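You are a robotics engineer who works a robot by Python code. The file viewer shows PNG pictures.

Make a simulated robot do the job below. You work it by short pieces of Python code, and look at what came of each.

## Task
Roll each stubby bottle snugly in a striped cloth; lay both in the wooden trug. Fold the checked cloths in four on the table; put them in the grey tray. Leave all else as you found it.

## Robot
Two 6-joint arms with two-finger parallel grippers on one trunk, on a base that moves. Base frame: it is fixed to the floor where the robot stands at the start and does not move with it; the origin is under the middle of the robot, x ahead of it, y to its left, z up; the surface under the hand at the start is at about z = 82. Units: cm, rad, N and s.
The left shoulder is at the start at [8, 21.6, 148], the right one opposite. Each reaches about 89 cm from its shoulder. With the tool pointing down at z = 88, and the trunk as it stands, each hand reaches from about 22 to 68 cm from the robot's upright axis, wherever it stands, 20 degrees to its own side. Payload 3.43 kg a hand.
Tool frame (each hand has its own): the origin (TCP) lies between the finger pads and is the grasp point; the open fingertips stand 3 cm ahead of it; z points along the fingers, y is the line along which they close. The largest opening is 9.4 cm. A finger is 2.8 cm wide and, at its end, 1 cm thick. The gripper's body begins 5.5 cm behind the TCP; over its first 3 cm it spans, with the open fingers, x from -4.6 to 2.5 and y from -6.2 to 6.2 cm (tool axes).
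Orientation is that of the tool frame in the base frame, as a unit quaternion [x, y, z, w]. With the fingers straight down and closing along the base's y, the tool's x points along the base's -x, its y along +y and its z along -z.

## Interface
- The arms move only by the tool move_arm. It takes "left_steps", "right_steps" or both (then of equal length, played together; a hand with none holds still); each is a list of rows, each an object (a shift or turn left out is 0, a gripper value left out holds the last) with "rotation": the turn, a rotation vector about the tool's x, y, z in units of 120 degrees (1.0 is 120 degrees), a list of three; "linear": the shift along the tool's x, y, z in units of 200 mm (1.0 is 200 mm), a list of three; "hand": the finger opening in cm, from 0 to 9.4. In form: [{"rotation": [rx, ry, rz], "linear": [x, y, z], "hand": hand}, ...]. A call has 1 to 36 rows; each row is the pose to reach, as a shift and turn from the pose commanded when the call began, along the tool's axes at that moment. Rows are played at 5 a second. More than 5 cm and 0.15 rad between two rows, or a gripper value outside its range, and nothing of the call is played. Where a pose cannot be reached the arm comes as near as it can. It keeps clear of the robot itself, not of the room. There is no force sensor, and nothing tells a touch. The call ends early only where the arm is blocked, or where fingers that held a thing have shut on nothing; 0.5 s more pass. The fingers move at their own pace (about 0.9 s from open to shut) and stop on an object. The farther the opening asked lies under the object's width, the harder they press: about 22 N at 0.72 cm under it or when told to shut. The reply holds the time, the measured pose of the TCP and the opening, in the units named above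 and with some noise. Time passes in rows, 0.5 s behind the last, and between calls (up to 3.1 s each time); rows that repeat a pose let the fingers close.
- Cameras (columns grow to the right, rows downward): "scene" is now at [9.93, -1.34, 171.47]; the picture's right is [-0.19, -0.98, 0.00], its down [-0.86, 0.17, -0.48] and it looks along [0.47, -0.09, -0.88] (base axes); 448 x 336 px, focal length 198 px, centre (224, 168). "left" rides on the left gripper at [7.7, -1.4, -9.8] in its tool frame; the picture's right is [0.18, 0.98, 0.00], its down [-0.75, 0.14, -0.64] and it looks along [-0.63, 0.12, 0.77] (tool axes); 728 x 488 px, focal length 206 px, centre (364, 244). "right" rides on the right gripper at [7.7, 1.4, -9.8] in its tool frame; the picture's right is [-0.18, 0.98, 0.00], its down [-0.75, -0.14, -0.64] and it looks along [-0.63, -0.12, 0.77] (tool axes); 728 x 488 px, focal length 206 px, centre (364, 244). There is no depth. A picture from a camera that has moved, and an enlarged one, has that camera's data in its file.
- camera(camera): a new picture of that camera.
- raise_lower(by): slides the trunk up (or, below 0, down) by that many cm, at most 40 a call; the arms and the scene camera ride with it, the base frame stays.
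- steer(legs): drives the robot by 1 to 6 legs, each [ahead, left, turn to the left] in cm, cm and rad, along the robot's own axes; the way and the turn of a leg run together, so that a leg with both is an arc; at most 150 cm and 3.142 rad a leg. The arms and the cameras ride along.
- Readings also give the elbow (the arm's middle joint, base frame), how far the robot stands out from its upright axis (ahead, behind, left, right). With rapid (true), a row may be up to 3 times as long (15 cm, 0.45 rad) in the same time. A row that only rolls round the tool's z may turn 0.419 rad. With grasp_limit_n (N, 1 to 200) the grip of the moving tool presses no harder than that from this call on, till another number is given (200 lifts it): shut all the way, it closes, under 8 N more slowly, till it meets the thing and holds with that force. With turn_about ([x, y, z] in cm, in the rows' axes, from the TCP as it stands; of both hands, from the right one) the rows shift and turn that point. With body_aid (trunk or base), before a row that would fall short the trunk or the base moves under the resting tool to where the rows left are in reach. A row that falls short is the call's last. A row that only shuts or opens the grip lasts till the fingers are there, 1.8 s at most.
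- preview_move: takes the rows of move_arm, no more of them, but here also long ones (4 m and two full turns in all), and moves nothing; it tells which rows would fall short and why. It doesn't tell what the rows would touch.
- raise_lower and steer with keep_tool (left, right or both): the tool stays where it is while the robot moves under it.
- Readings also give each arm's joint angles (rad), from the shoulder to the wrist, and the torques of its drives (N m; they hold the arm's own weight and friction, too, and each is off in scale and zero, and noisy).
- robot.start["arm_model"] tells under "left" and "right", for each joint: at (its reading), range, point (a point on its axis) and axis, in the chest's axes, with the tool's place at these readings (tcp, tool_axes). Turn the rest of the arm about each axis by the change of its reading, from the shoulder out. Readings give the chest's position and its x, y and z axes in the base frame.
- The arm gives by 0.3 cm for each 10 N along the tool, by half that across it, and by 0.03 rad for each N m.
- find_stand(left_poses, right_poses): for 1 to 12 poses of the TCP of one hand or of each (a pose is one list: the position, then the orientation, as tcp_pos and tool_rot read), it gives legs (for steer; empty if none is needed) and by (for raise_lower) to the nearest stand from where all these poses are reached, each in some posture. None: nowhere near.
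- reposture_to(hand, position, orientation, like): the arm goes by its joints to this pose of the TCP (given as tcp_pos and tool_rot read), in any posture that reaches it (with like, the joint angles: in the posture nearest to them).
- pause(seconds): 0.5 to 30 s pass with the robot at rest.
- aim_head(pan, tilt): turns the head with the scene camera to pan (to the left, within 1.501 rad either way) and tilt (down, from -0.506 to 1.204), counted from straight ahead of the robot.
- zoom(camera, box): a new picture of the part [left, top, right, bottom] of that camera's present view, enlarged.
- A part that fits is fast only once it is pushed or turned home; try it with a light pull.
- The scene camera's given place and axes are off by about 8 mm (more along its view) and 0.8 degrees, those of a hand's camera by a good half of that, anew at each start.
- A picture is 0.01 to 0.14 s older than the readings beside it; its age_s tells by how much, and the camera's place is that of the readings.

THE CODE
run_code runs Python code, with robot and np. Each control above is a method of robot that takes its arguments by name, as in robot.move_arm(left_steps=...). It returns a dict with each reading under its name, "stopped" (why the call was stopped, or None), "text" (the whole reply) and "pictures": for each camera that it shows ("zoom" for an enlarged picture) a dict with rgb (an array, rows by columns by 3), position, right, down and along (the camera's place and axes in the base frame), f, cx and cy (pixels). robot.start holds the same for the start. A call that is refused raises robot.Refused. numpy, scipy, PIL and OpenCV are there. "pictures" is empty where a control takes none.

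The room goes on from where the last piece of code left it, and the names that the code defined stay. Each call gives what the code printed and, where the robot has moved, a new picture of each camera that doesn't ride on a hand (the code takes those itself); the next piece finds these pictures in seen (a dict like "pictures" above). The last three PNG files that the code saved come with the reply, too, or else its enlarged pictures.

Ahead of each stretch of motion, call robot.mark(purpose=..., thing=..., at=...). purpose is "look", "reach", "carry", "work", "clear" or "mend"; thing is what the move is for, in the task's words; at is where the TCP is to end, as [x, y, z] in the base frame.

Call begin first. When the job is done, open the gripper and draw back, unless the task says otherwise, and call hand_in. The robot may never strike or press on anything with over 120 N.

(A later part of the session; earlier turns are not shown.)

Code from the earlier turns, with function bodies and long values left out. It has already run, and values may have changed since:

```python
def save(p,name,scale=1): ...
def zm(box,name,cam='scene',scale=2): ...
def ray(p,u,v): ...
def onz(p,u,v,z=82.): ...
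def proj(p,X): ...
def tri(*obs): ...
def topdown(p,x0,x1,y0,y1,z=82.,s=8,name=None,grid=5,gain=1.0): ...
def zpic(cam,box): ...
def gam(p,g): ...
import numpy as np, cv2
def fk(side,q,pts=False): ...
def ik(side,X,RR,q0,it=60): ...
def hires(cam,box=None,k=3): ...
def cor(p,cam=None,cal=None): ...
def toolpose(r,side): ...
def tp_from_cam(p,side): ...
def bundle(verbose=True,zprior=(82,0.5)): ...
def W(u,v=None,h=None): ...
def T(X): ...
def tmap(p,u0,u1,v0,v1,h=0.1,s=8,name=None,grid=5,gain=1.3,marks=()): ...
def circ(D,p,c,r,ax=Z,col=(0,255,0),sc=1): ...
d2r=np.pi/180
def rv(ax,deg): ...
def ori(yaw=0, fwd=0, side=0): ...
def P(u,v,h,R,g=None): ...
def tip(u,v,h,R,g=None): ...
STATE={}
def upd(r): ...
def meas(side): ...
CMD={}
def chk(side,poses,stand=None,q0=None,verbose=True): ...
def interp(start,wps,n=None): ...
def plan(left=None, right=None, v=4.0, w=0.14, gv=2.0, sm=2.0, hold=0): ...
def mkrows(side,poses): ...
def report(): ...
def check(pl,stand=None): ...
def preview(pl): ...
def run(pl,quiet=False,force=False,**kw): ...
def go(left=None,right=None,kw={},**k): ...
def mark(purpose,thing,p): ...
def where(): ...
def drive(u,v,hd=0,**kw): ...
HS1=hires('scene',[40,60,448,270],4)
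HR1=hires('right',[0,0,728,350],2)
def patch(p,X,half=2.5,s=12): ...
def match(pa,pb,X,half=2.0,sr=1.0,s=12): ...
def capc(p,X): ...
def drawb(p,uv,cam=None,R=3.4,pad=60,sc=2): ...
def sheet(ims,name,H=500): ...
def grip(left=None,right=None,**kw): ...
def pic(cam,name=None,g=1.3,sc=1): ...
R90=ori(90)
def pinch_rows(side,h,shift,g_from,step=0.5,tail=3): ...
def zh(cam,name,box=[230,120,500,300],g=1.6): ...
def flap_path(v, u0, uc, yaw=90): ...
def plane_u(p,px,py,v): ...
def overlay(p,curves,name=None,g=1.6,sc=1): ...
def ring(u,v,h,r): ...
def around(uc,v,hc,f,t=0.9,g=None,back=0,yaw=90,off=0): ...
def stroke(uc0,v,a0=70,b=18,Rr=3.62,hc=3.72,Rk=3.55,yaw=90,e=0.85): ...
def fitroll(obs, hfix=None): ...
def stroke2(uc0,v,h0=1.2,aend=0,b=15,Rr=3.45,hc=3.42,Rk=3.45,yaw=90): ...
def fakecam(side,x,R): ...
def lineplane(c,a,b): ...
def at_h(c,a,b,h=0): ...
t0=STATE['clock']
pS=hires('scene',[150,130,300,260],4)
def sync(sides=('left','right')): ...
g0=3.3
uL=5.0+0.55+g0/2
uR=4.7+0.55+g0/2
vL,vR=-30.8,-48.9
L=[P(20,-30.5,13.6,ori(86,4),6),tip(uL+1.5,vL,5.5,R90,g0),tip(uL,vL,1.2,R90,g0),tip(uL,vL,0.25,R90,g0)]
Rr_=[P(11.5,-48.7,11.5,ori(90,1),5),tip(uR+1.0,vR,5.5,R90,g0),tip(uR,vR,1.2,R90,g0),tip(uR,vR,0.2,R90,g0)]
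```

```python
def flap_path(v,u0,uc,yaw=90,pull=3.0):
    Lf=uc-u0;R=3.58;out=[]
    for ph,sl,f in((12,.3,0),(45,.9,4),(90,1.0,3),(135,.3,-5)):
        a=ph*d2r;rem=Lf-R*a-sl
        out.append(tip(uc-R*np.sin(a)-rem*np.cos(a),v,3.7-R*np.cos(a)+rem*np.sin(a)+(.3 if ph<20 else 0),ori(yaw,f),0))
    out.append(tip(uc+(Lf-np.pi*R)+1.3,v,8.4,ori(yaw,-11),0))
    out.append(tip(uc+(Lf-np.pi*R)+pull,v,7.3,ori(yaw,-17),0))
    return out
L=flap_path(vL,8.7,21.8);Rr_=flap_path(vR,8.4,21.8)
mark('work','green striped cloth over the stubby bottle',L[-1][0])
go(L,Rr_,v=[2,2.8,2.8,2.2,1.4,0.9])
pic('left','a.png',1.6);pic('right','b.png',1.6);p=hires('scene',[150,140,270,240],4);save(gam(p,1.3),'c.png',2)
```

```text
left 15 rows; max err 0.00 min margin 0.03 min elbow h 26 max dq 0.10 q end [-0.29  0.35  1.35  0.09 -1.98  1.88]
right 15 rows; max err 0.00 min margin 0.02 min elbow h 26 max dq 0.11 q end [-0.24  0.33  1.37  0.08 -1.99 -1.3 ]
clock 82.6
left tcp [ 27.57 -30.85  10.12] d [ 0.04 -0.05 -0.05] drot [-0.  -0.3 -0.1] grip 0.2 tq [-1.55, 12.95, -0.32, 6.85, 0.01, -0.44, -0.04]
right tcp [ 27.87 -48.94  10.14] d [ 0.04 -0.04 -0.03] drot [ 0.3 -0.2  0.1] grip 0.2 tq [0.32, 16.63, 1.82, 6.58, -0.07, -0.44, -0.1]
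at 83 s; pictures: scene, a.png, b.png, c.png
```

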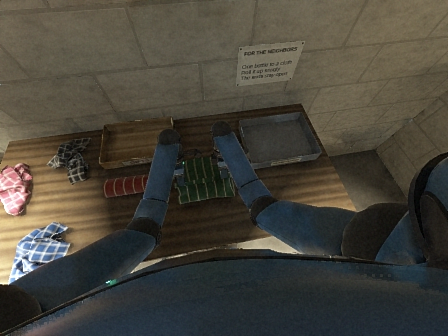

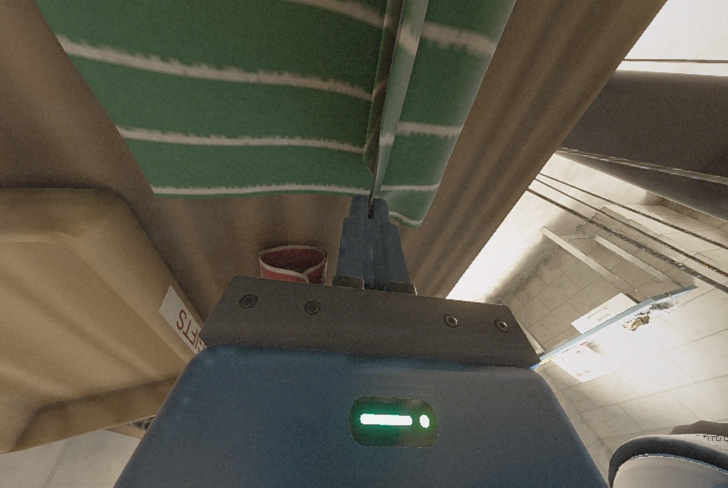

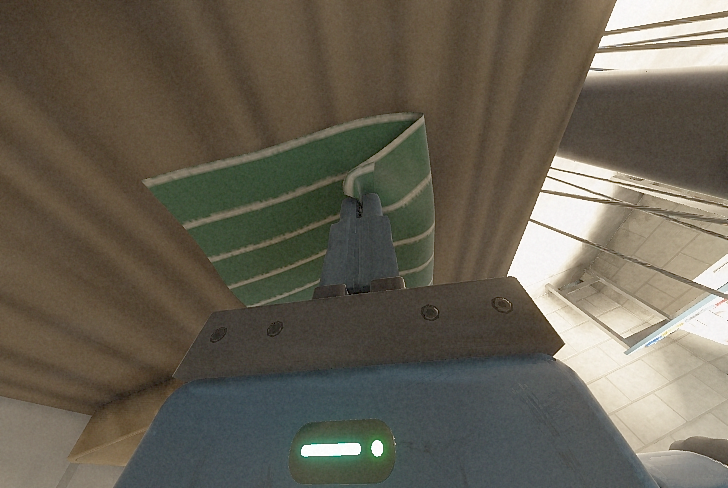

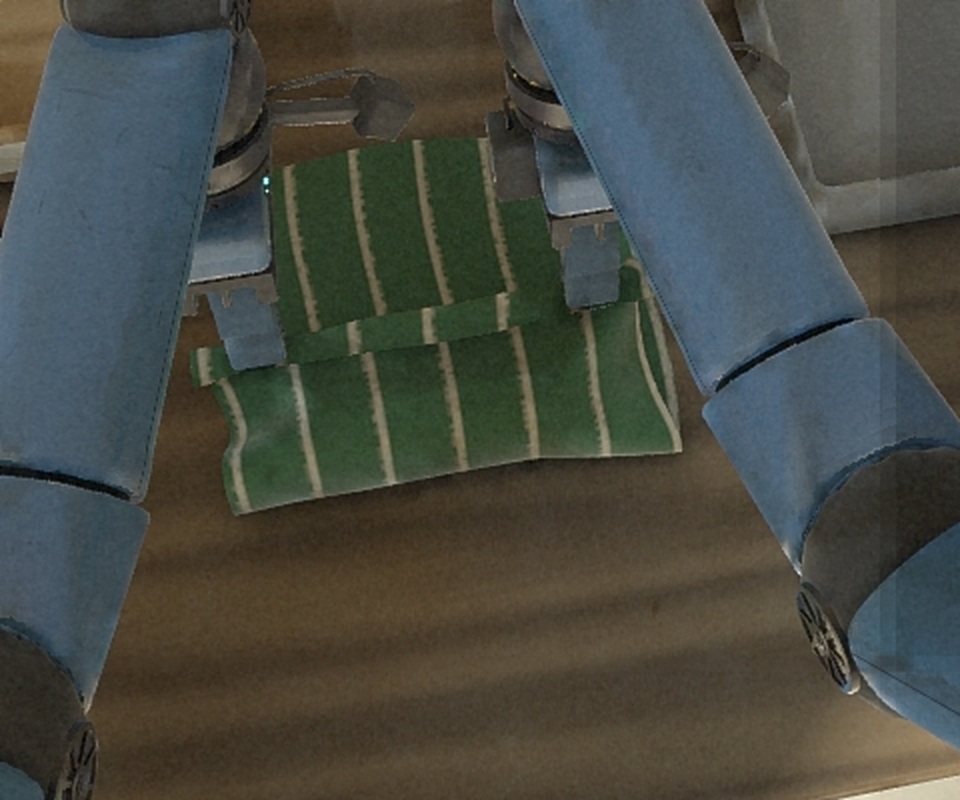

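```python
Rf=ori(90,-16);vG=-39.5
L=[tip(27.9,vL,7.1,Rf,2.2),tip(29.4,vL,8.1,Rf,4.5),P(29,-23,14.2,ori(90,0),8),P(27,-12,14.5,ori(90,18),9.4)]
Rr_=[tip(28.2,vR,7.1,Rf,2.2),tip(29.7,vR,8.1,Rf,4.5),P(28,-46,13.6,ori(90,0),8),P(23.6,vG,12.5,R90,9.4)]
mark('reach','green roll',Rr_[-1][0])
go(L,Rr_,v=[1,1.6,3,3.6],gv=[.9,1.4,2,2])
pR=hires('right',[200,0,560,300],3);cs=[ring(23.2,v,3.6,3.5) for v in(-33,-37,-41)];overlay(pR,cs,'a.png')
pic('left','b.png',1.6);p=hires('scene',[150,140,270,240],4);overlay(p,cs,'c.png',sc=2)
```

```text
left 13 rows; max err 0.01 min margin 0.03 min elbow h 26 max dq 0.14 q end [ 0.16 -0.04  1.98  0.05 -1.63  1.42]
right 13 rows; max err 0.01 min margin 0.02 min elbow h 27 max dq 0.12 q end [-0.53  0.17  1.7  -0.   -1.87 -1.04]
clock 85.8
left tcp [ 27.02 -12.03  14.41] d [ 0.02 -0.03 -0.09] drot [-0.1 -0.1  0.3] grip 9.28 tq [-1.76, 7.14, -0.3, 7.72, 0.19, 0.32, 0.04]
right tcp [ 23.64 -39.59  12.4 ] d [ 0.04 -0.09 -0.1 ] drot [-0.1 -0.1  0. ] grip 9.32 tq [-0.2, 13.29, 1.85, 6.72, 0.08, -0.15, -0.05]
at 86 s; pictures: scene, a.png, b.png, c.png
```

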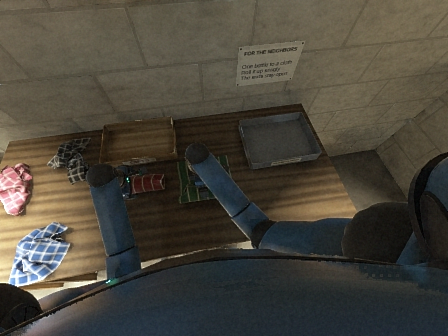

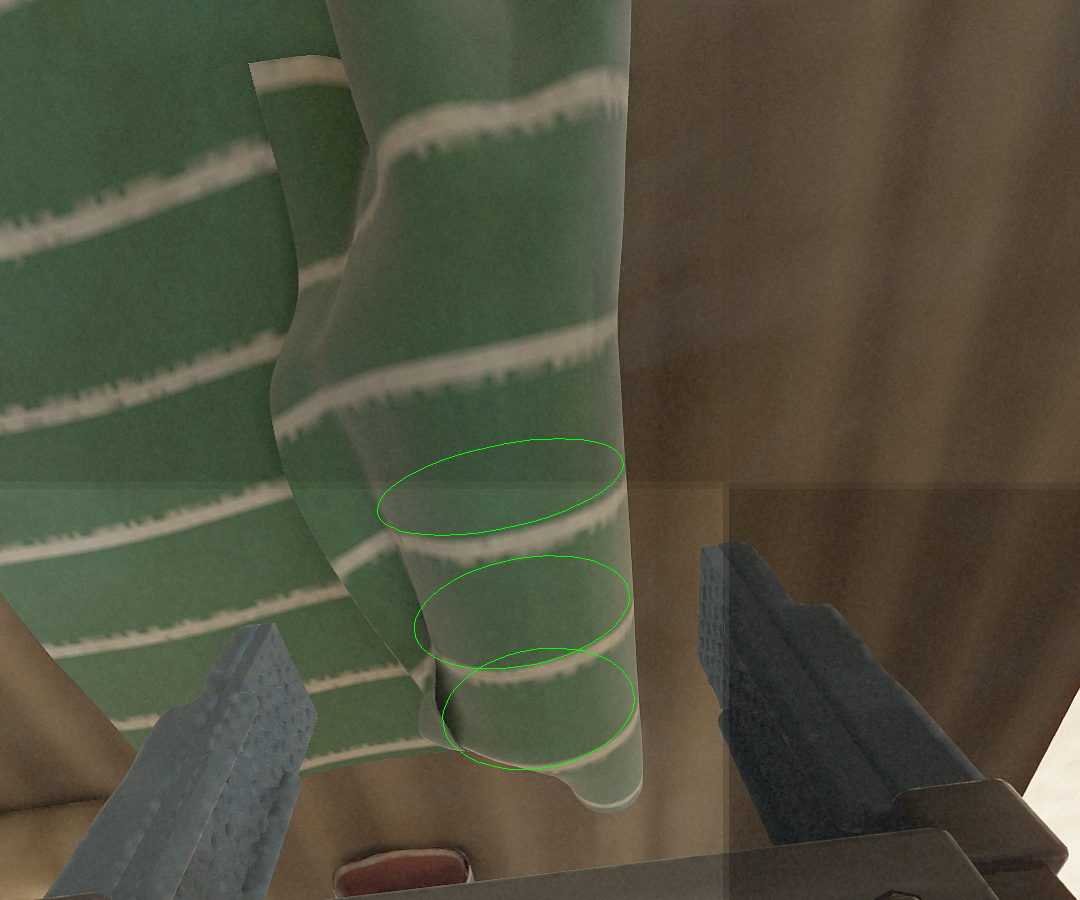

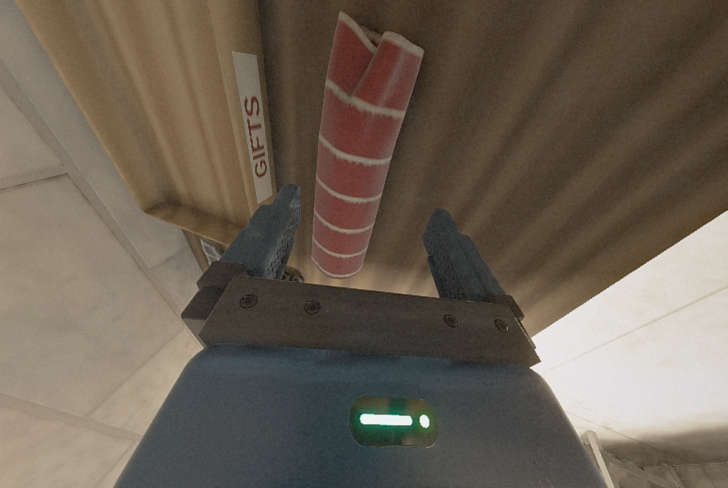

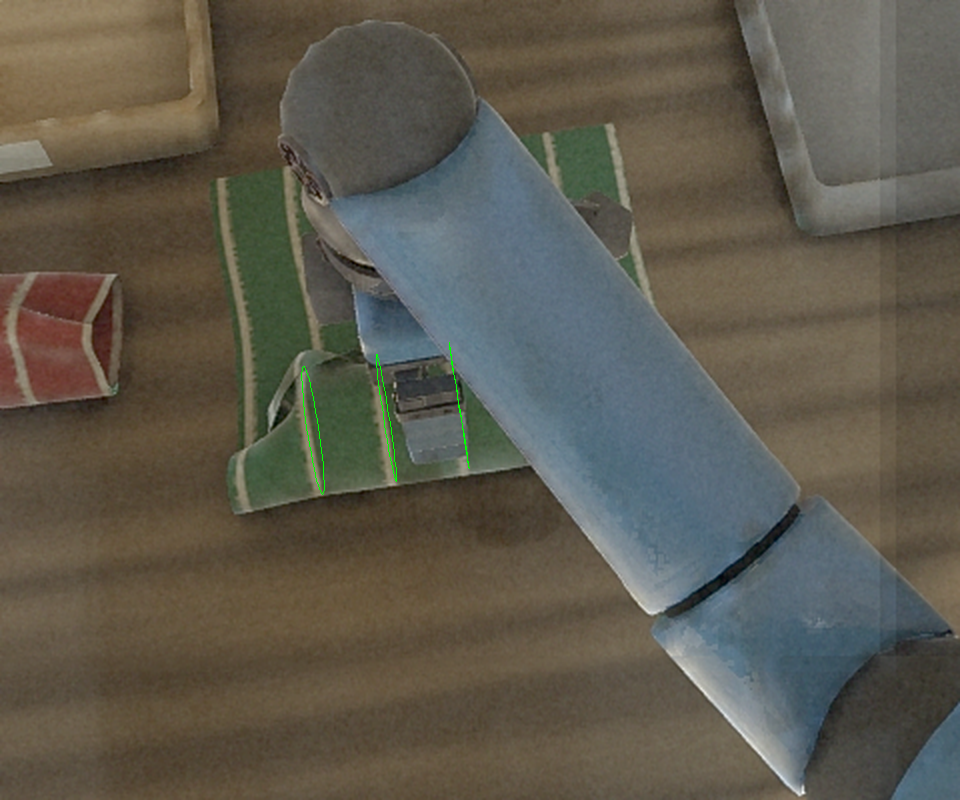

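```python
sk,c1=stroke2(23.1,vG,h0=1.3)
pre=[tip(23.6,vG,1.4,R90,9.4)]
mark('work','green roll',sk[-1][0])
go(right=pre+sk,v=[2.6,1,1,1.1,1.2,1.3,1.4,1.5,1.5,1.3,.9],kw=dict(grasp_limit_n=200));print(c1)
pR=hires('right',[200,0,600,300],3);cs=[ring(c1+1.2,v,3.6,3.55) for v in(-33,-37,-41)];overlay(pR,cs,'a.png')
p=hires('scene',[150,130,270,230],4);overlay(p,cs,'c.png',sc=2)
```

```text
right 20 rows; max err 0.01 min margin 0.16 min elbow h 27 max dq 0.08 q end [-0.39  0.58  0.98 -0.   -1.56 -1.18]
clock 90.3
left tcp [ 27.01 -12.02  14.49] d [ 0.01 -0.02 -0.01] drot [-0.   0.1  0.1] grip 9.28 tq [-2.19, 7.53, -0.58, 7.59, 0.11, 0.21, 0.06]
right tcp [ 38.76 -39.54   9.92] d [ 0.04 -0.04  0.17] drot [-0.1  0.4  0. ] grip 9.32 tq [-0.26, 19.17, 1.96, 5.37, -0.24, 0.03, -0.05]
32.34245521534947
at 90 s; pictures: scene, a.png, c.png
```

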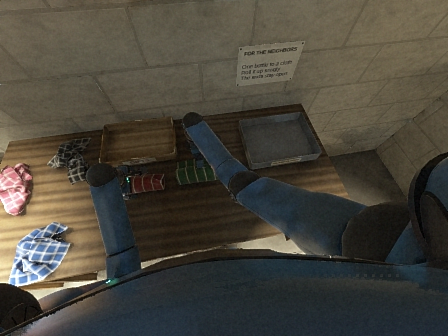

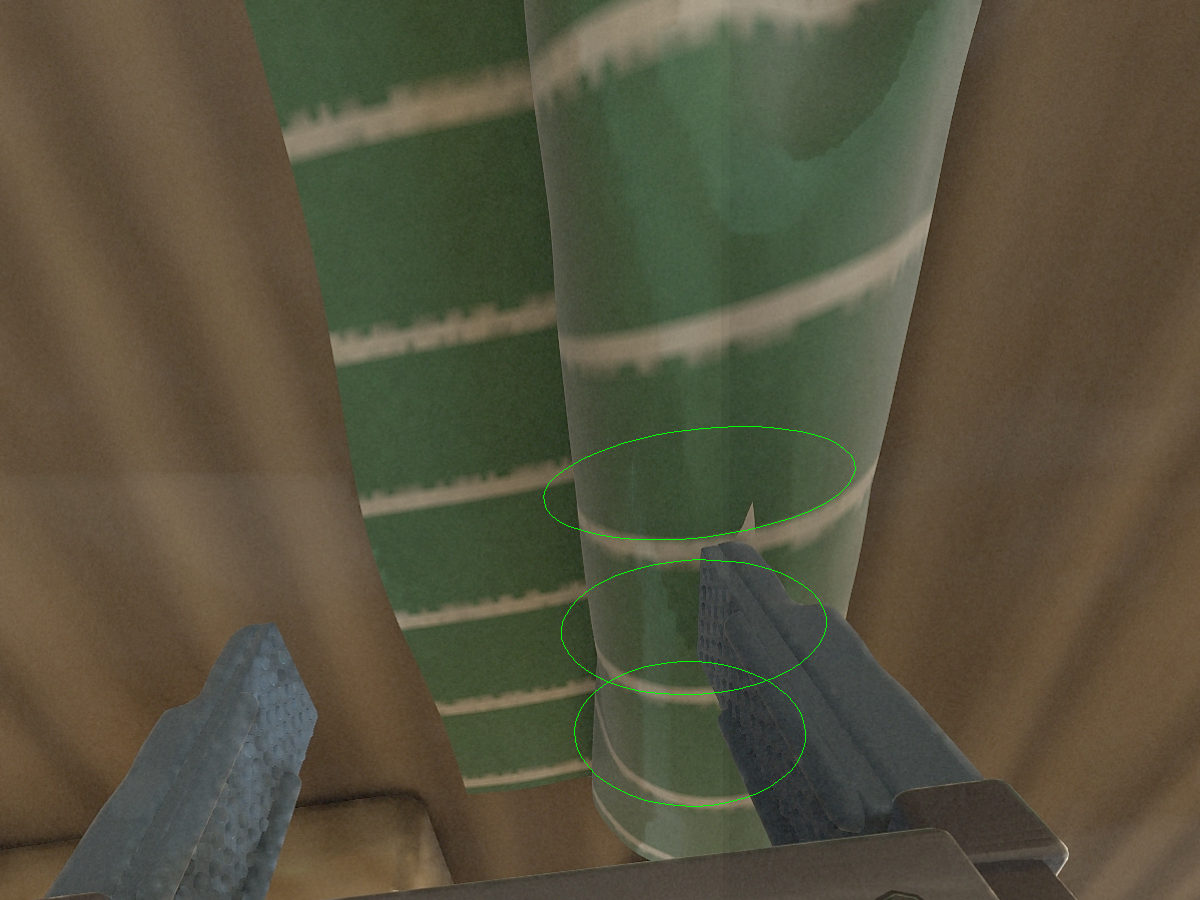

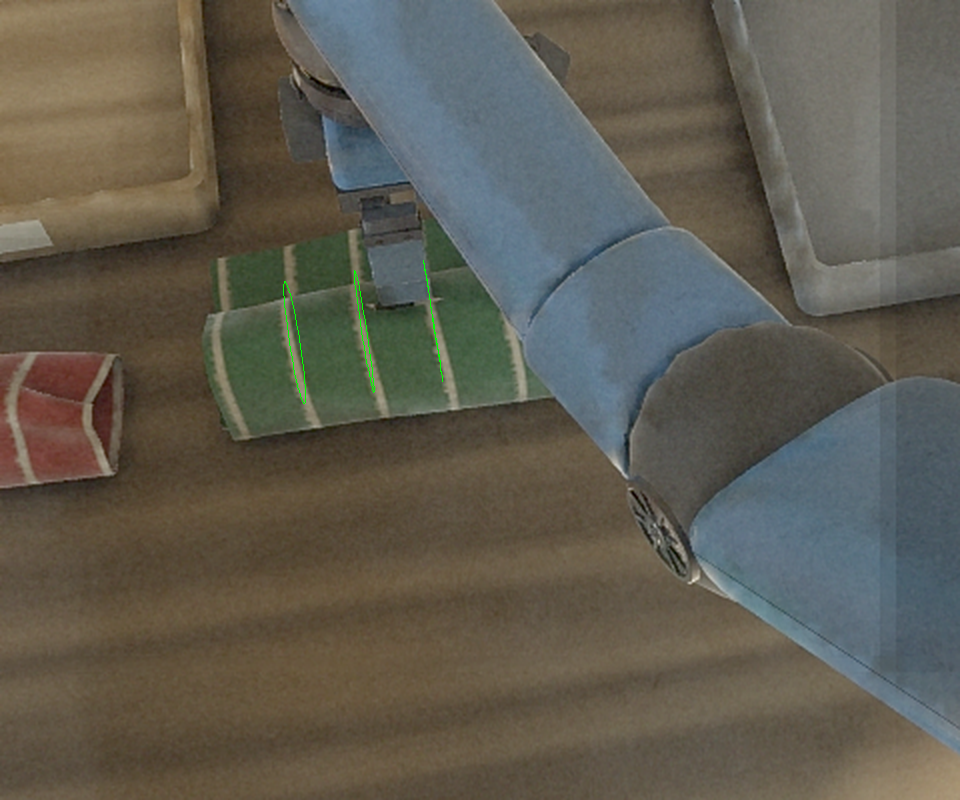

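```python
def stroke3(uc0,v,h0=1.2,f=16,b=10,Rr=3.5,hc=3.48,Rk=3.5):
    def at(cu,ch,ff,outer=False):
        R=ori(90,ff);n=rv([0,-1,0],ff)@np.array([1.,0,0])
        return (np.array([cu,v,ch])+(4.69+(.8 if outer else 0))*n-3*R[:,2],R,9.4)
    out=[at(uc0-Rr,h0,0)];u1=uc0+(hc-h0)
    for a in np.linspace(90,f,6):
        c=u1+Rk*(90-a)*d2r;out.append(at(c-Rr*np.sin(a*d2r),hc+Rr*np.cos(a*d2r),f*min(1,(90-a)/50)))
    uc=c+.8
    for a in np.linspace(f,-b,3):
        c=uc+Rk*(f-a)*d2r;out.append(at(c-Rr*np.sin(a*d2r),hc+Rr*np.cos(a*d2r),f,True))
    return out,c
sk,c1=stroke3(32.9,vG)
pre=[tip(38.0,vG,8.9,R90,9.4),tip(33.0,vG,7.6,R90,9.4),tip(32.7,vG,1.3,R90,9.4)]
mark('work','green roll',sk[-1][0])
go(right=pre+sk,v=[1.8,2.5,2.5,1,1,1.1,1.2,1.3,1.4,1.4,1.3,1.1,.8]);print(c1)
pR=hires('right',[200,0,600,300],3);cs=[ring(c1+.3,v,3.6,3.55) for v in(-33,-37,-41)];overlay(pR,cs,'a.png')
p=hires('scene',[150,120,270,220],4);overlay(p,cs,'c.png',sc=2)
```

```text
right 24 rows; max err 0.01 min margin 0.32 min elbow h 30 max dq 0.10 q end [-0.37  0.69  0.81 -0.11 -1.24 -1.18]
clock 95.4
left tcp [ 27.   -12.02  14.49] d [-0.   -0.02 -0.01] drot [-0.   0.1  0.1] grip 9.28 tq [-2.24, 7.25, -0.37, 7.58, 0.17, 0.18, 0.0]
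right tcp [ 47.25 -39.54  11.47] d [ 0.1  -0.04  0.15] drot [ 0.1  0.2 -0. ] grip 9.28 tq [0.24, 20.34, 1.93, 5.94, -0.29, -0.08, -0.07]
42.08865238198015
at 95 s; pictures: scene, a.png, c.png
```

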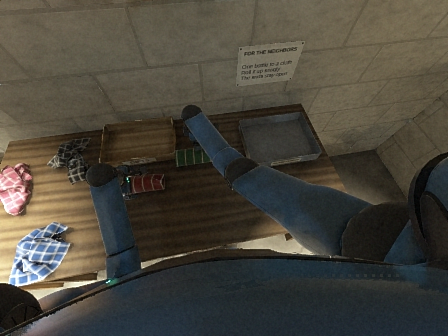

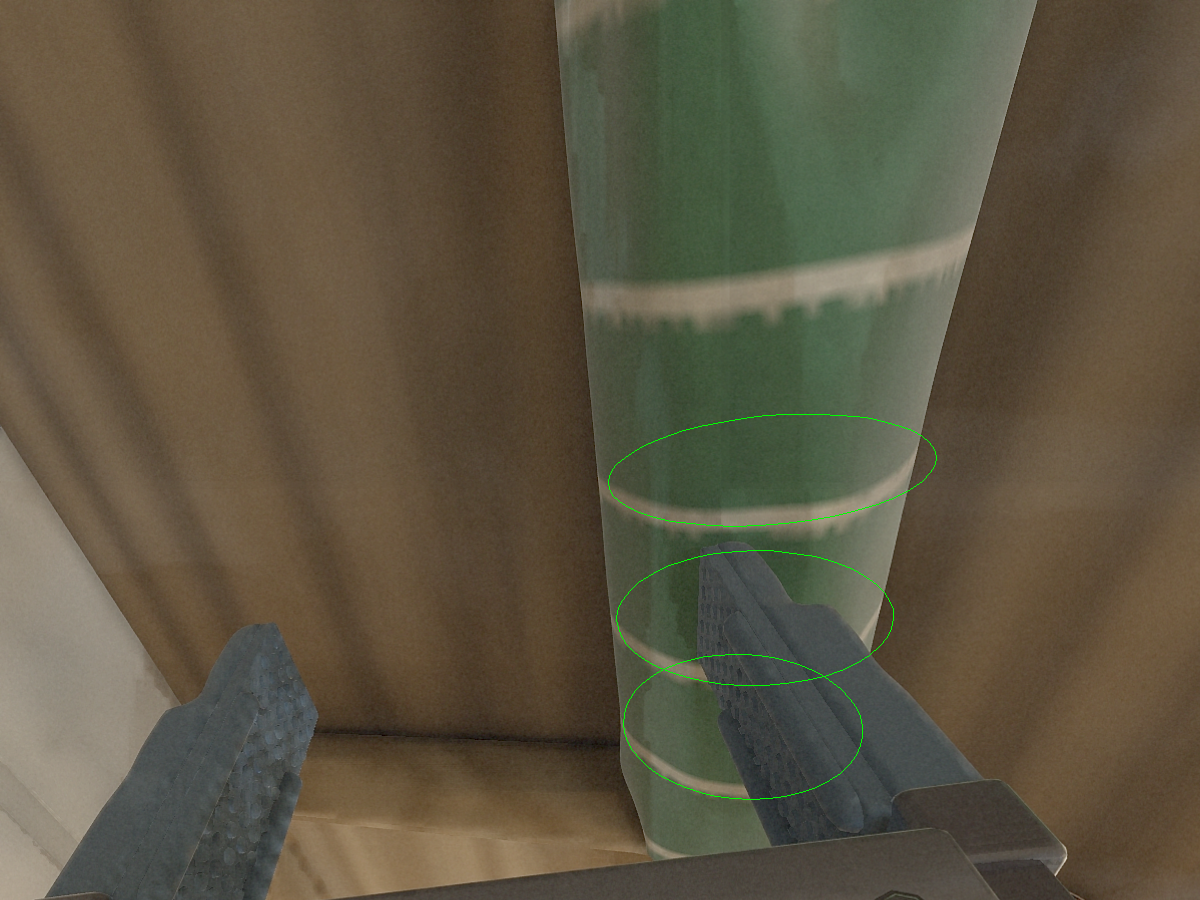

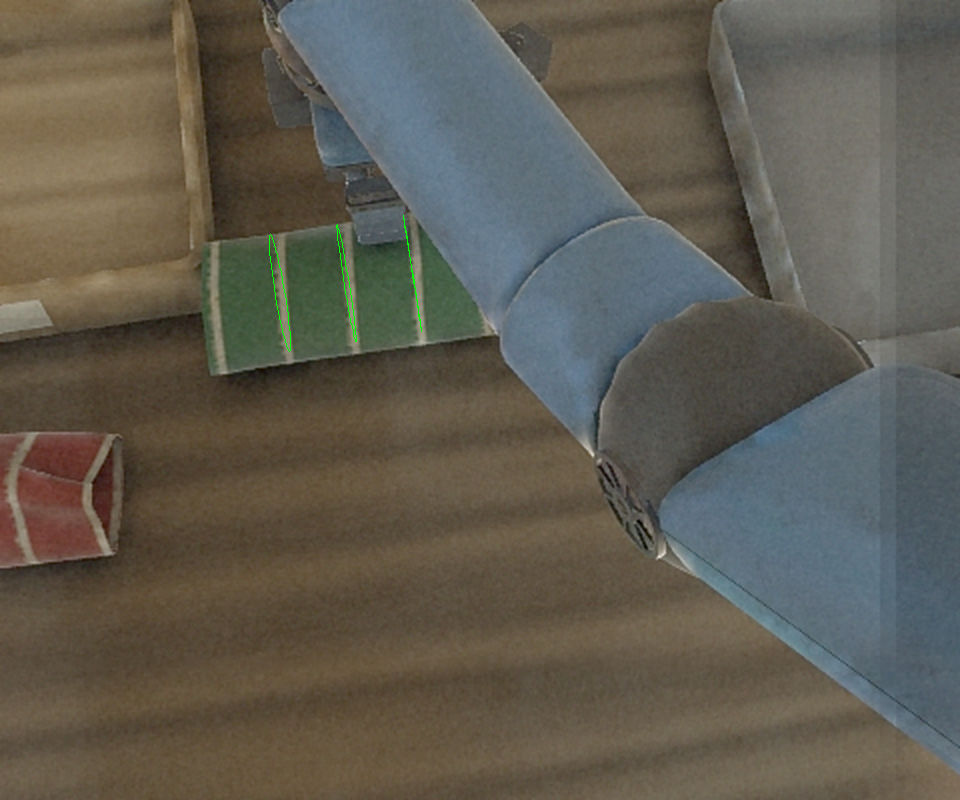

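```python
HS2=hires('scene',[85,105,200,205],6)
HS1b=dict(HS1)
def boxc(u0,u1,v0,v1,h): return [[u0,v0,h],[u1,v0,h],[u1,v1,h],[u0,v1,h],[u0,v0,h]]
cs=[boxc(44.2,67.4,5.8,-28.8,5.6),boxc(45.2,66.4,4.8,-27.8,5.6),boxc(45.2,66.4,4.8,-27.8,0.9)]
overlay(HS2,cs,'a.png',g=1.8,sc=2)
I=overlay(HS1,cs,g=1.8,sc=3);I.crop((470*3,140*3,820*3,380*3)).save('b.png')
I=overlay(HR1,cs,g=1.8,sc=2);I.crop((860*2,340*2,1456*2,660*2)).save('c.png')
```

```text
at 95 s; pictures: a.png, b.png, c.png
```

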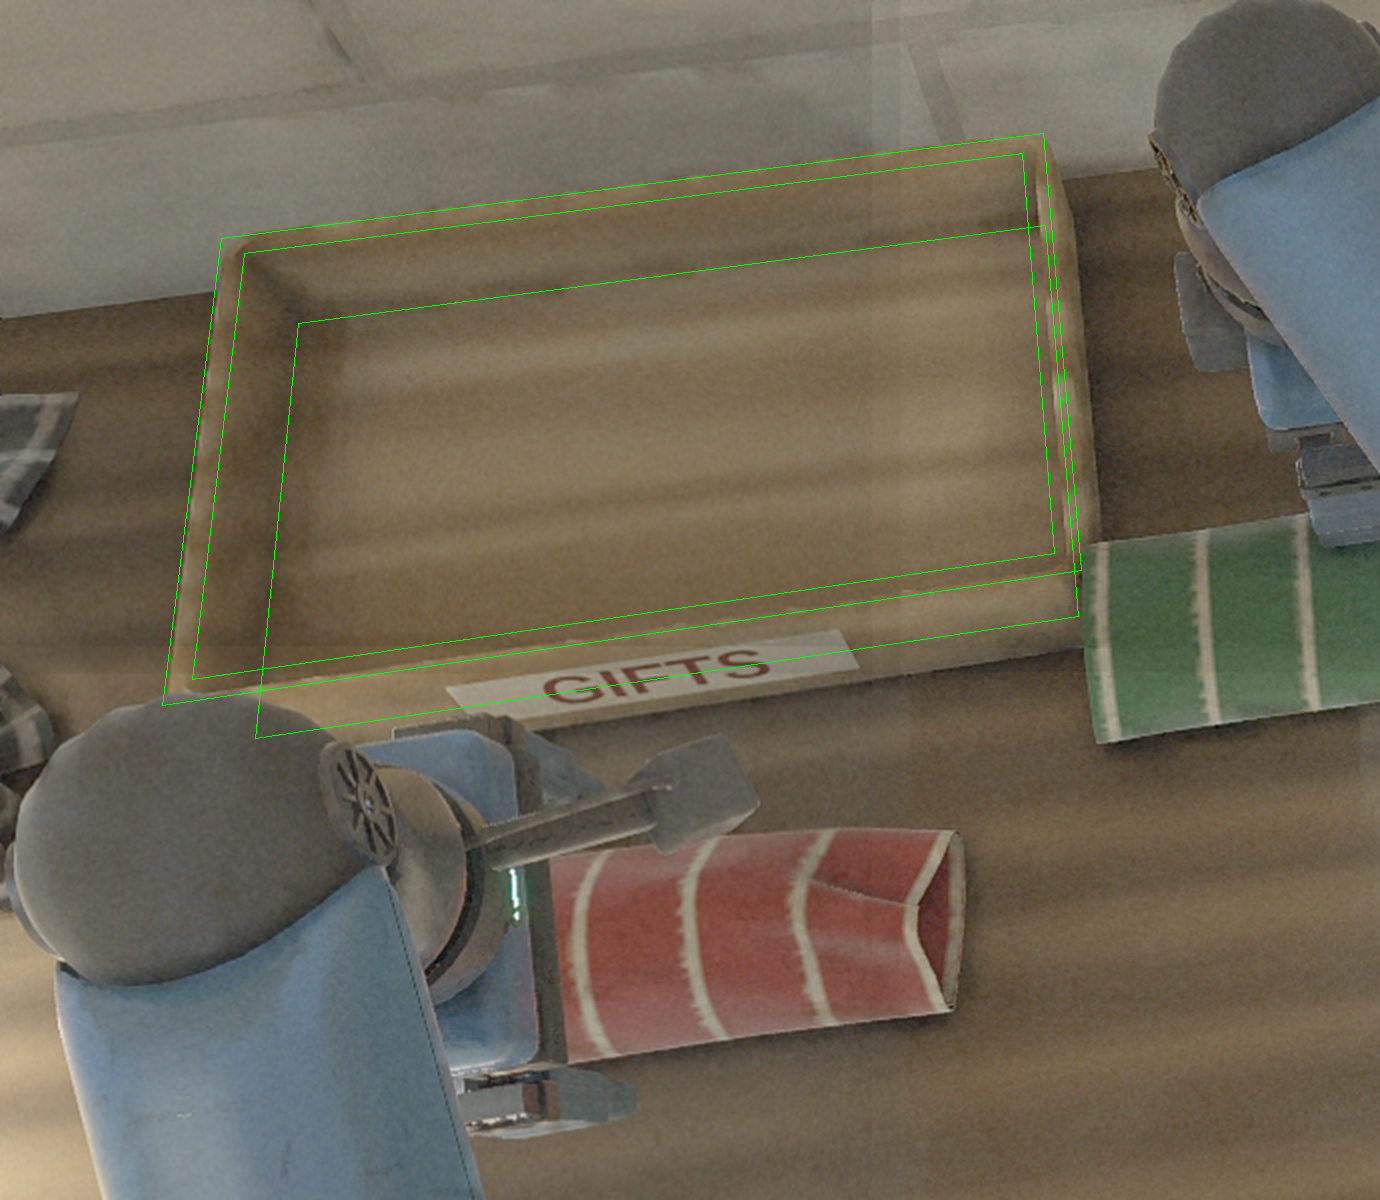

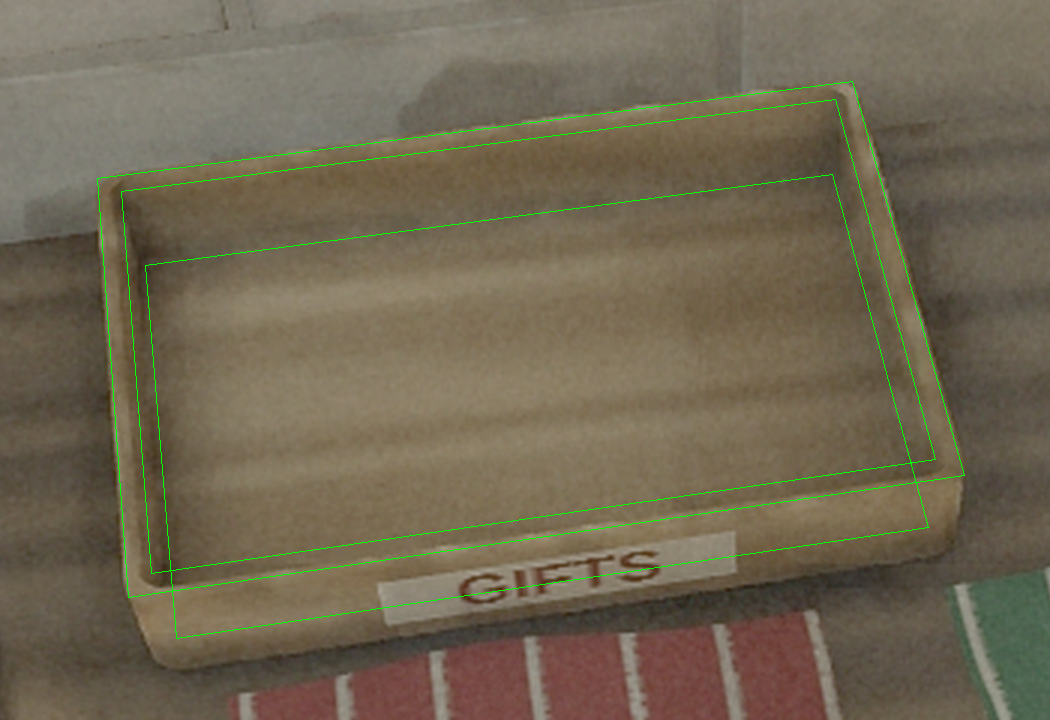

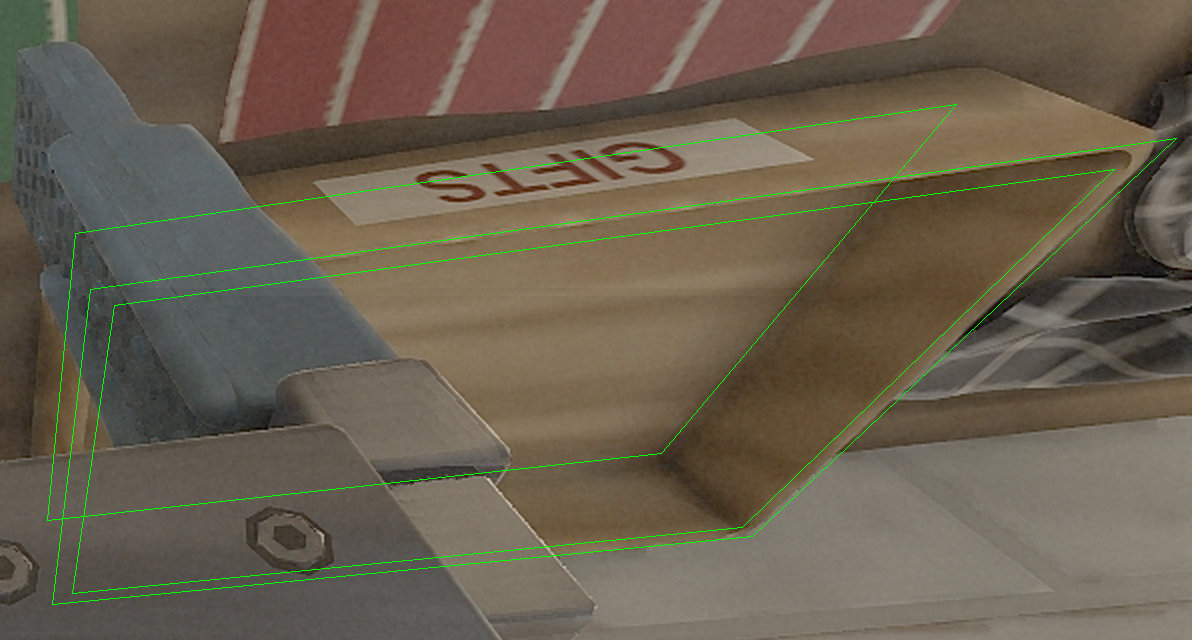

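```python
x,R,_=CMD['right']
st_=(-20,-39,132)
chk('left',[around(32.2,-8.8,3.68,24,1.1),around(34,-9,11,26,1.1),around(50,-10,11.5,30,1.1),around(60.6,-10.4,9,30,1.1),around(60.6,-10.4,4.3,30,1.1),around(42.6,-39.8,3.68,20,1.1),around(42.6,-39.8,11,20,1.1),around(51.5,-10.4,4.3,8,1.1)],st_)
chk('right',[P(30,-62,14,ori(90,20))],st_)
mark('clear','green roll',(30,-62,14))
go(left=[None,around(32.2,-8.8,3.68,24,1.1,9.2,back=6.5)],right=[(x+[-.6,0,3],R,9.4),P(30,-62,15,ori(90,20),9.4)],v=[2,4])
mark('reach','red roll',around(32.2,-8.8,3.68,24,1.1)[0])
r=robot.raise_lower(by=-12,keep_tool='both');upd(r);print(r['stopped'],STATE['clock']);report();sync()
pL=hires('left',[200,0,560,300],3);cs=[ring(32.2,v,3.65,3.55) for v in(-2.2,-6.3,-10.4)];overlay(pL,cs,'a.png')
pic('right','b.png',1.6,1.5)
```

```text
[31.43 -8.8   5.42] [ 0.24  0.06  1.94  0.1  -1.59  1.35] err 0.00 mg 0.42 elbow [ -6. -16.  14.]
  [33.17 -9.   12.71] [ 0.23  0.16  2.05  0.1  -1.77  1.38] err 0.01 mg 0.24 elbow [ -3. -15.  15.]
  [ 49.05 -10.    13.15] [ 0.15  0.52  1.5   0.07 -1.5   1.44] err 0.00 mg 0.51 elbow [  9. -14.  21.]
  [ 59.65 -10.4   10.65] [ 0.11  0.86  0.79  0.06 -1.13  1.45] err 0.00 mg 0.76 elbow [ 18. -14.  29.]
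  [ 59.65 -10.4    5.95] [ 0.11  0.9   0.57  0.07 -0.95  1.43] err 0.00 mg 0.54 elbow [ 18. -14.  31.]
  [ 41.95 -39.8    5.47] [-0.44  0.49  1.34 -0.15 -1.51  2.  ] err 0.00 mg 0.49 elbow [  6. -26.  20.]
  [ 41.95 -39.8   12.79] [-0.44  0.54  1.49 -0.15 -1.71  1.97] err 0.01 mg 0.29 elbow [  8. -27.  21.]
  [ 51.24 -10.4    6.18] [ 0.12  0.81  0.82  0.02 -1.5   1.45] err 0.00 mg 0.51 elbow [ 17. -14.  28.]
  [ 30. -62.  14.] [ 0.04  0.14  2.15  0.01 -1.95 -1.6 ] err 0.00 mg 0.06 elbow [ -3. -61.  15.]
left 11 rows; max err 0.01 min margin 0.38 min elbow h 26 max dq 0.03 q end [ 0.25 -0.05  1.86  0.1  -1.41  1.32]
right 11 rows; max err 0.01 min margin 0.41 min elbow h 26 max dq 0.18 q end [ 0.05  0.01  1.93  0.01 -1.59 -1.61]
clock 98.1
left tcp [28.79 -8.81 11.28] d [ 0.   -0.01 -0.07] drot [-0.2  0.1 -0.1] grip 9.28 tq [-2.35, 7.07, -0.48, 7.34, 0.09, 0.44, 0.06]
right tcp [ 30.07 -62.06  14.9 ] d [ 0.07 -0.06 -0.1 ] drot [ 0.2  0.2 -0.1] grip 9.32 tq [-0.22, 10.68, 1.93, 7.03, -0.14, 0.08, 0.0]
None 100.3
left tcp [28.82 -8.83 11.4 ] d [ 0.04 -0.03  0.05] drot [-0.1  0.2  0.1] grip 9.28 tq [-2.01, 8.49, -0.44, 7.37, 0.17, 0.35, 0.11]
right tcp [ 30.09 -62.04  15.  ] d [ 0.09 -0.04  0.  ] drot [ 0.1  0.2 -0.2] grip 9.32 tq [0.2, 12.44, 1.85, 6.32, -0.02, 0.15, -0.08]
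at 100 s; pictures: scene, a.png, b.png
```

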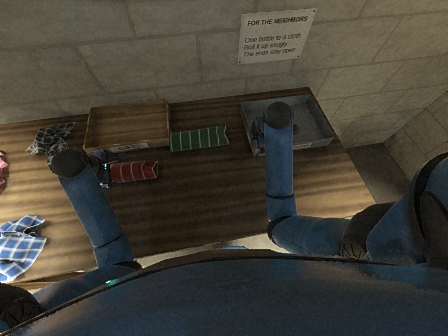

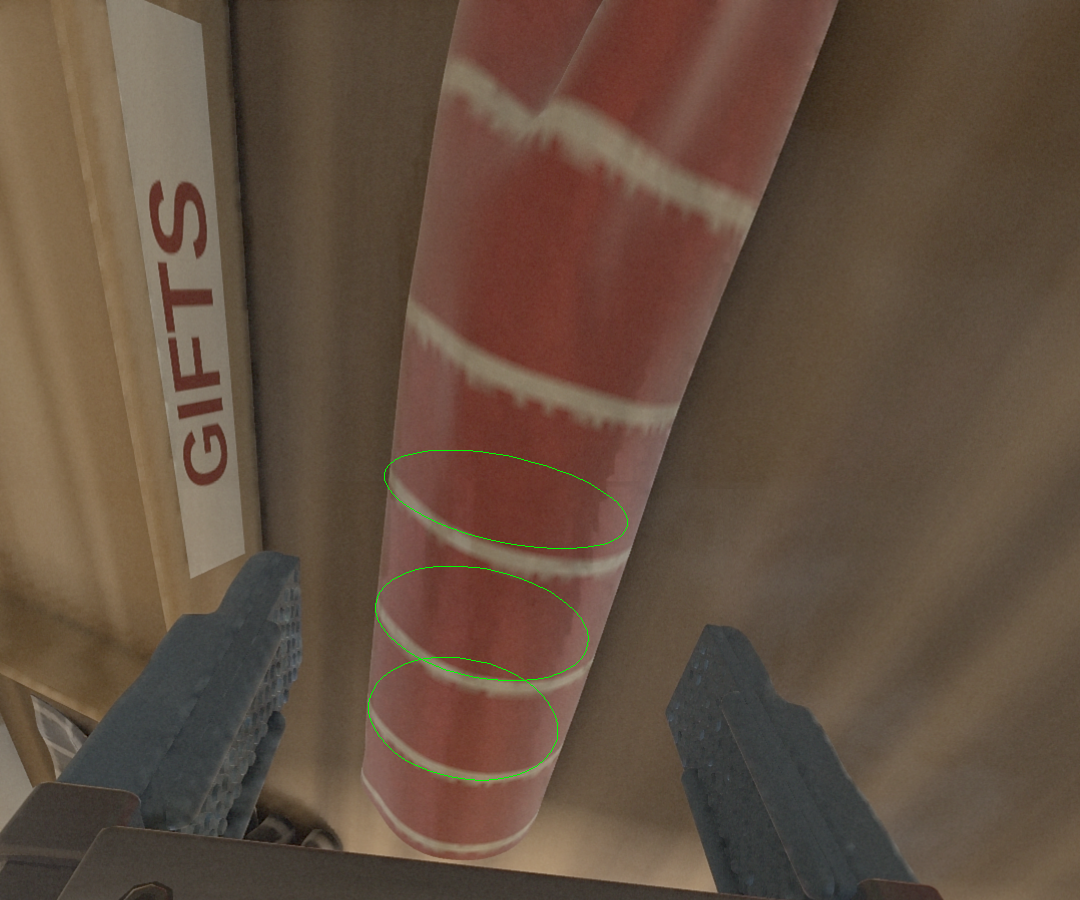

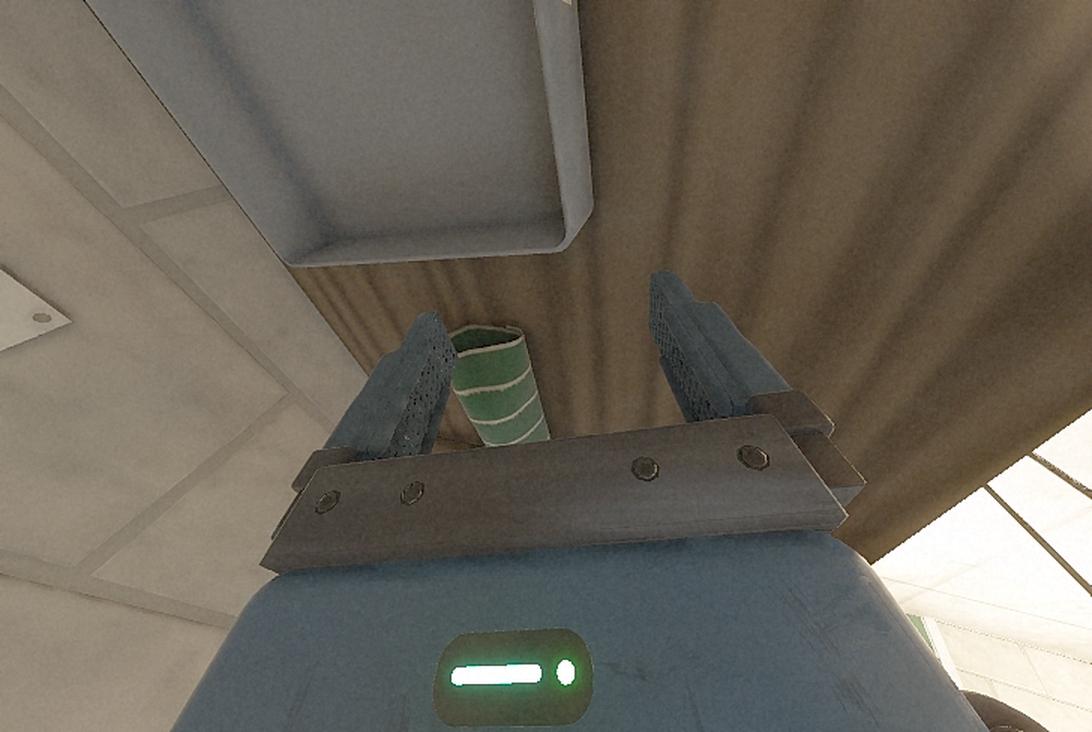

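```python
go(left=[around(32.15,-8.8,3.72,24,1.1,8.9)],v=2.2)
grip(left=0,quiet=True,grasp_limit_n=18);print(STATE['left_grip_width'])
assert 6.3<STATE['left_grip_width']<8
L=[around(32.6,-8.9,7.5,24,1.1,0),around(37,-9.4,12.6,26,1.1,0),around(53,-10.5,12.6,30,1.1,0),around(61.4,-10.8,8.2,30,1.1,0)]
mark('carry','red roll into the wooden trug',around(60.6,-10.8,4.4,30,1.1)[0])
go(L,v=[2,3,3.8,2.5])
pic('left','a.png',1.6);p=hires('scene',[70,80,200,190],5);save(gam(p,1.6),'b.png',2);pic('right','c.png',1.6,1.5)
```

```text
left 5 rows; max err 0.01 min margin 0.23 min elbow h 14 max dq 0.07 q end [ 0.23  0.06  1.94  0.1  -1.59  1.35]
clock 101.7
left tcp [31.32 -8.74  5.32] d [-0.06  0.06 -0.14] drot [ 0.1 -0.2  0.1] grip 8.98 tq [-2.87, 9.11, -0.59, 7.07, 0.25, 0.17, 0.12]
right tcp [ 30.09 -62.05  14.97] d [-0.04 -0.01 -0.1 ] drot [0. 0. 0.] grip 9.32 tq [-0.09, 11.79, 1.92, 6.09, -0.03, 0.17, -0.08]
left 1 rows; max err 0.00 min margin 0.42 min elbow h 14 max dq 0.01 q end [ 0.23  0.06  1.94  0.1  -1.59  1.35]
6.73
left 15 rows; max err 0.01 min margin 0.25 min elbow h 14 max dq 0.18 q end [ 0.1   0.91  0.66  0.06 -1.05  1.45]
clock 106.7
left tcp [ 60.39 -10.81   9.67] d [-0.06 -0.01 -0.18] drot [ 0.  -0.1  0.1] grip 6.73 tq [-1.97, 24.3, -0.52, 10.47, 0.19, 1.04, 0.01]
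right tcp [ 30.14 -62.07  14.84] d [ 0.01 -0.03 -0.23] drot [0. 0. 0.] grip 9.32 tq [0.09, 12.0, 1.91, 6.22, -0.01, 0.15, -0.05]
at 107 s; pictures: scene, a.png, b.png, c.png
```

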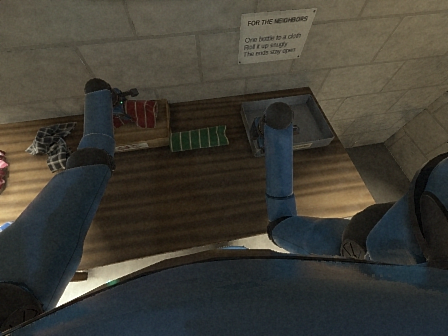

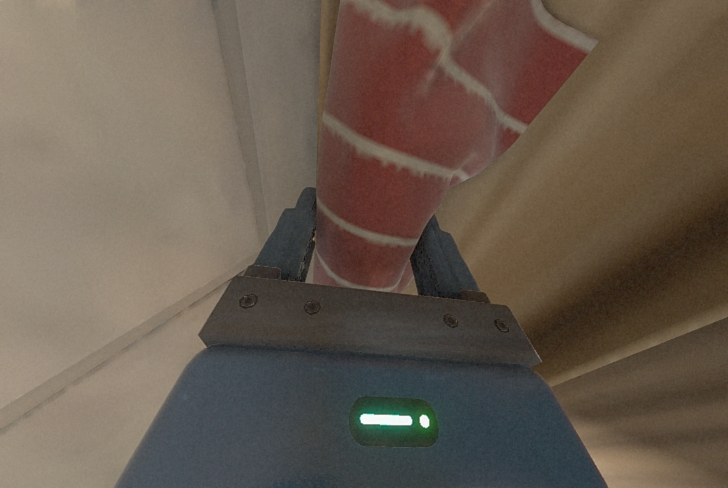

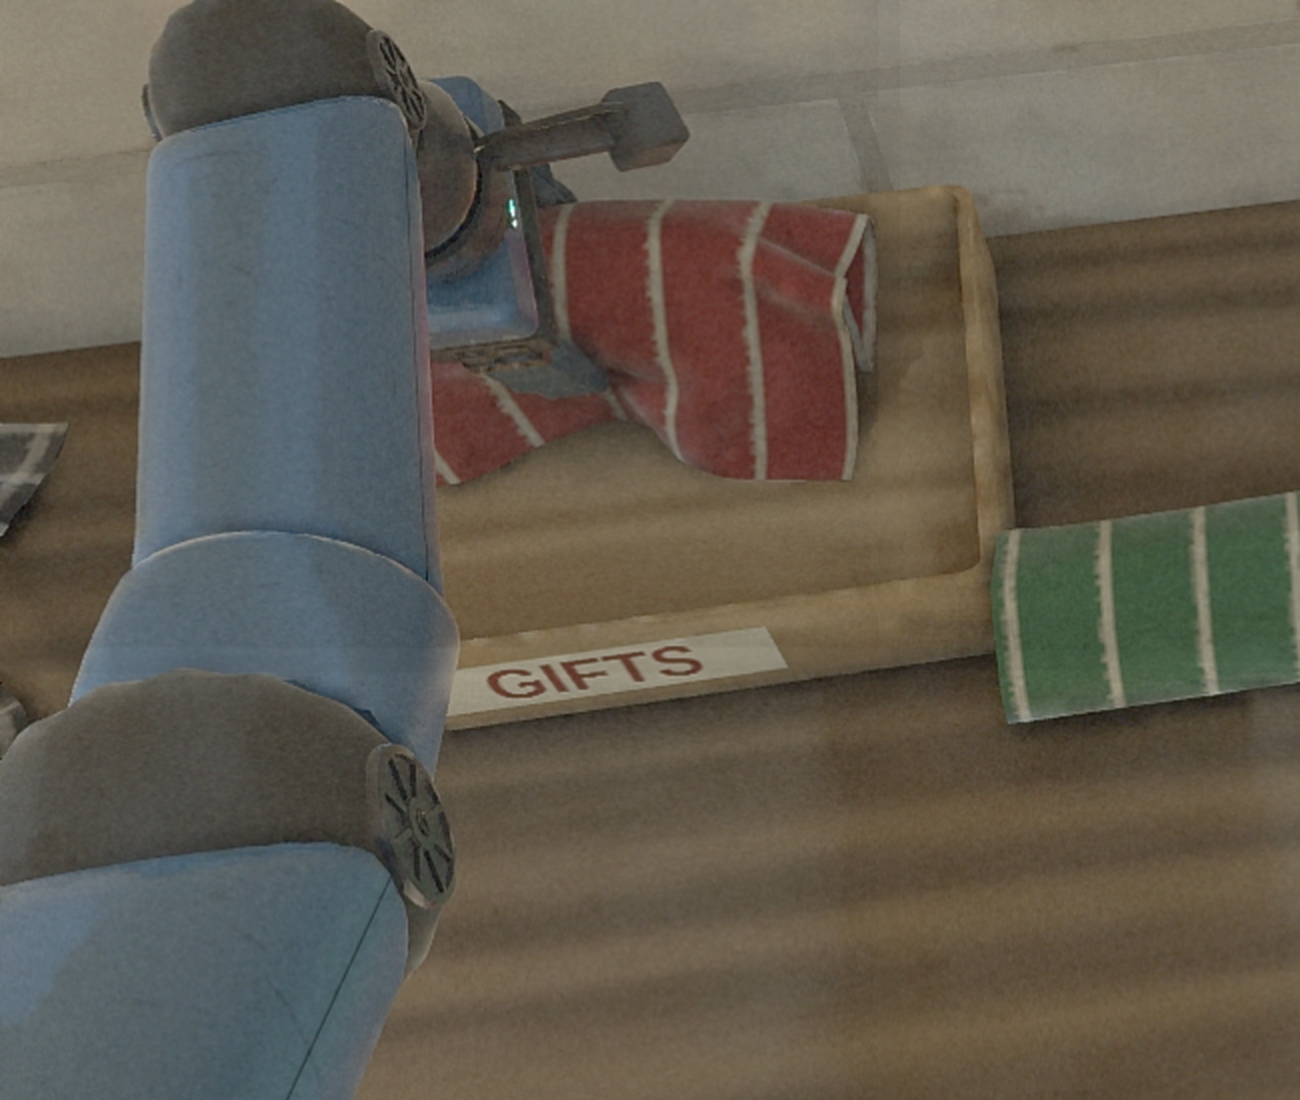

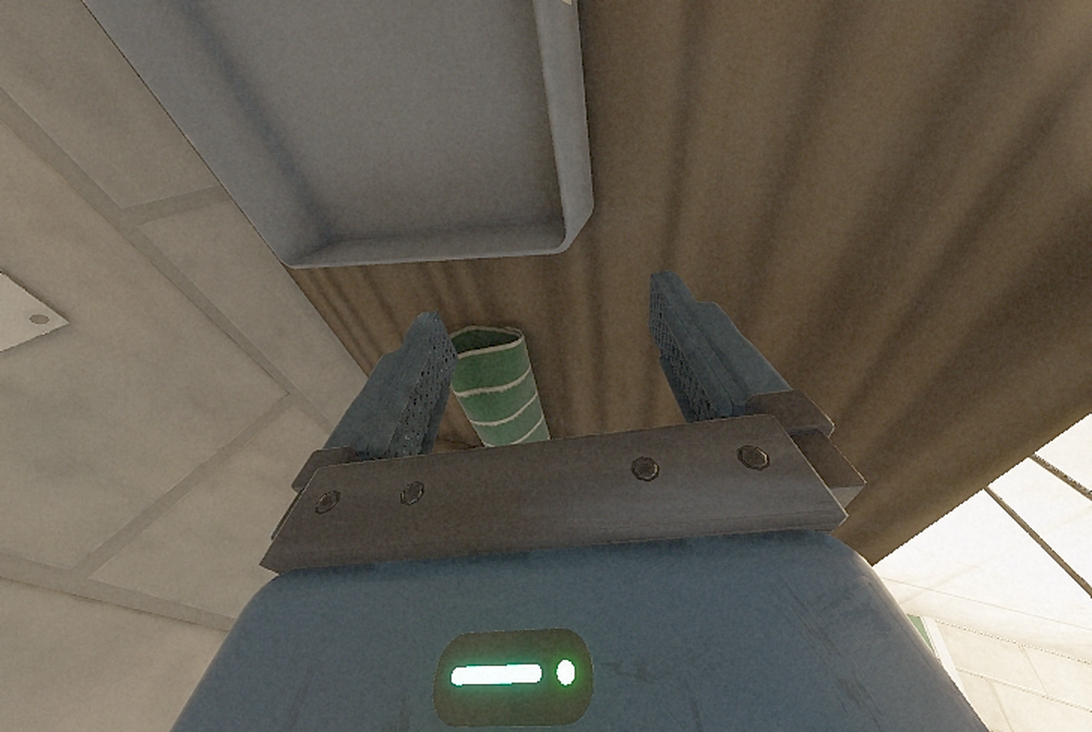

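```python
pLf=pic('left');pS=p
c1=tri((cor(pS),852/2,480/2),(cor(pLf),597,42));print(T(c1[0]),c1[1])
c2=tri((cor(pS),762/2,480/2),(cor(pLf),527,130));print(T(c2[0]),c2[1])
c3=tri((cor(pS),680/2,461/2),(cor(pLf),467,180));print(T(c3[0]),c3[1])
print('left part',[plane_u(pS,a/2,b/2,v) for a,b,v in((455,484,-2.5),(543,445,-7),(622,420,-11.5))])
pL=hires('left',[300,0,640,300],3);save(gam(pL,1.7),'a.png')
```

```text
[ 54.42 -21.69   0.77] [0.14, 0.14]
[ 55.04 -17.62   0.9 ] [0.18, 0.18]
[ 56.83 -13.8    0.99] [0.31, 0.31]
left part [array([60.07, -2.5 , -2.15]), array([60.73, -7.  , -1.02]), array([ 59.61, -11.5 ,   1.13])]
at 107 s; pictures: a.png
```

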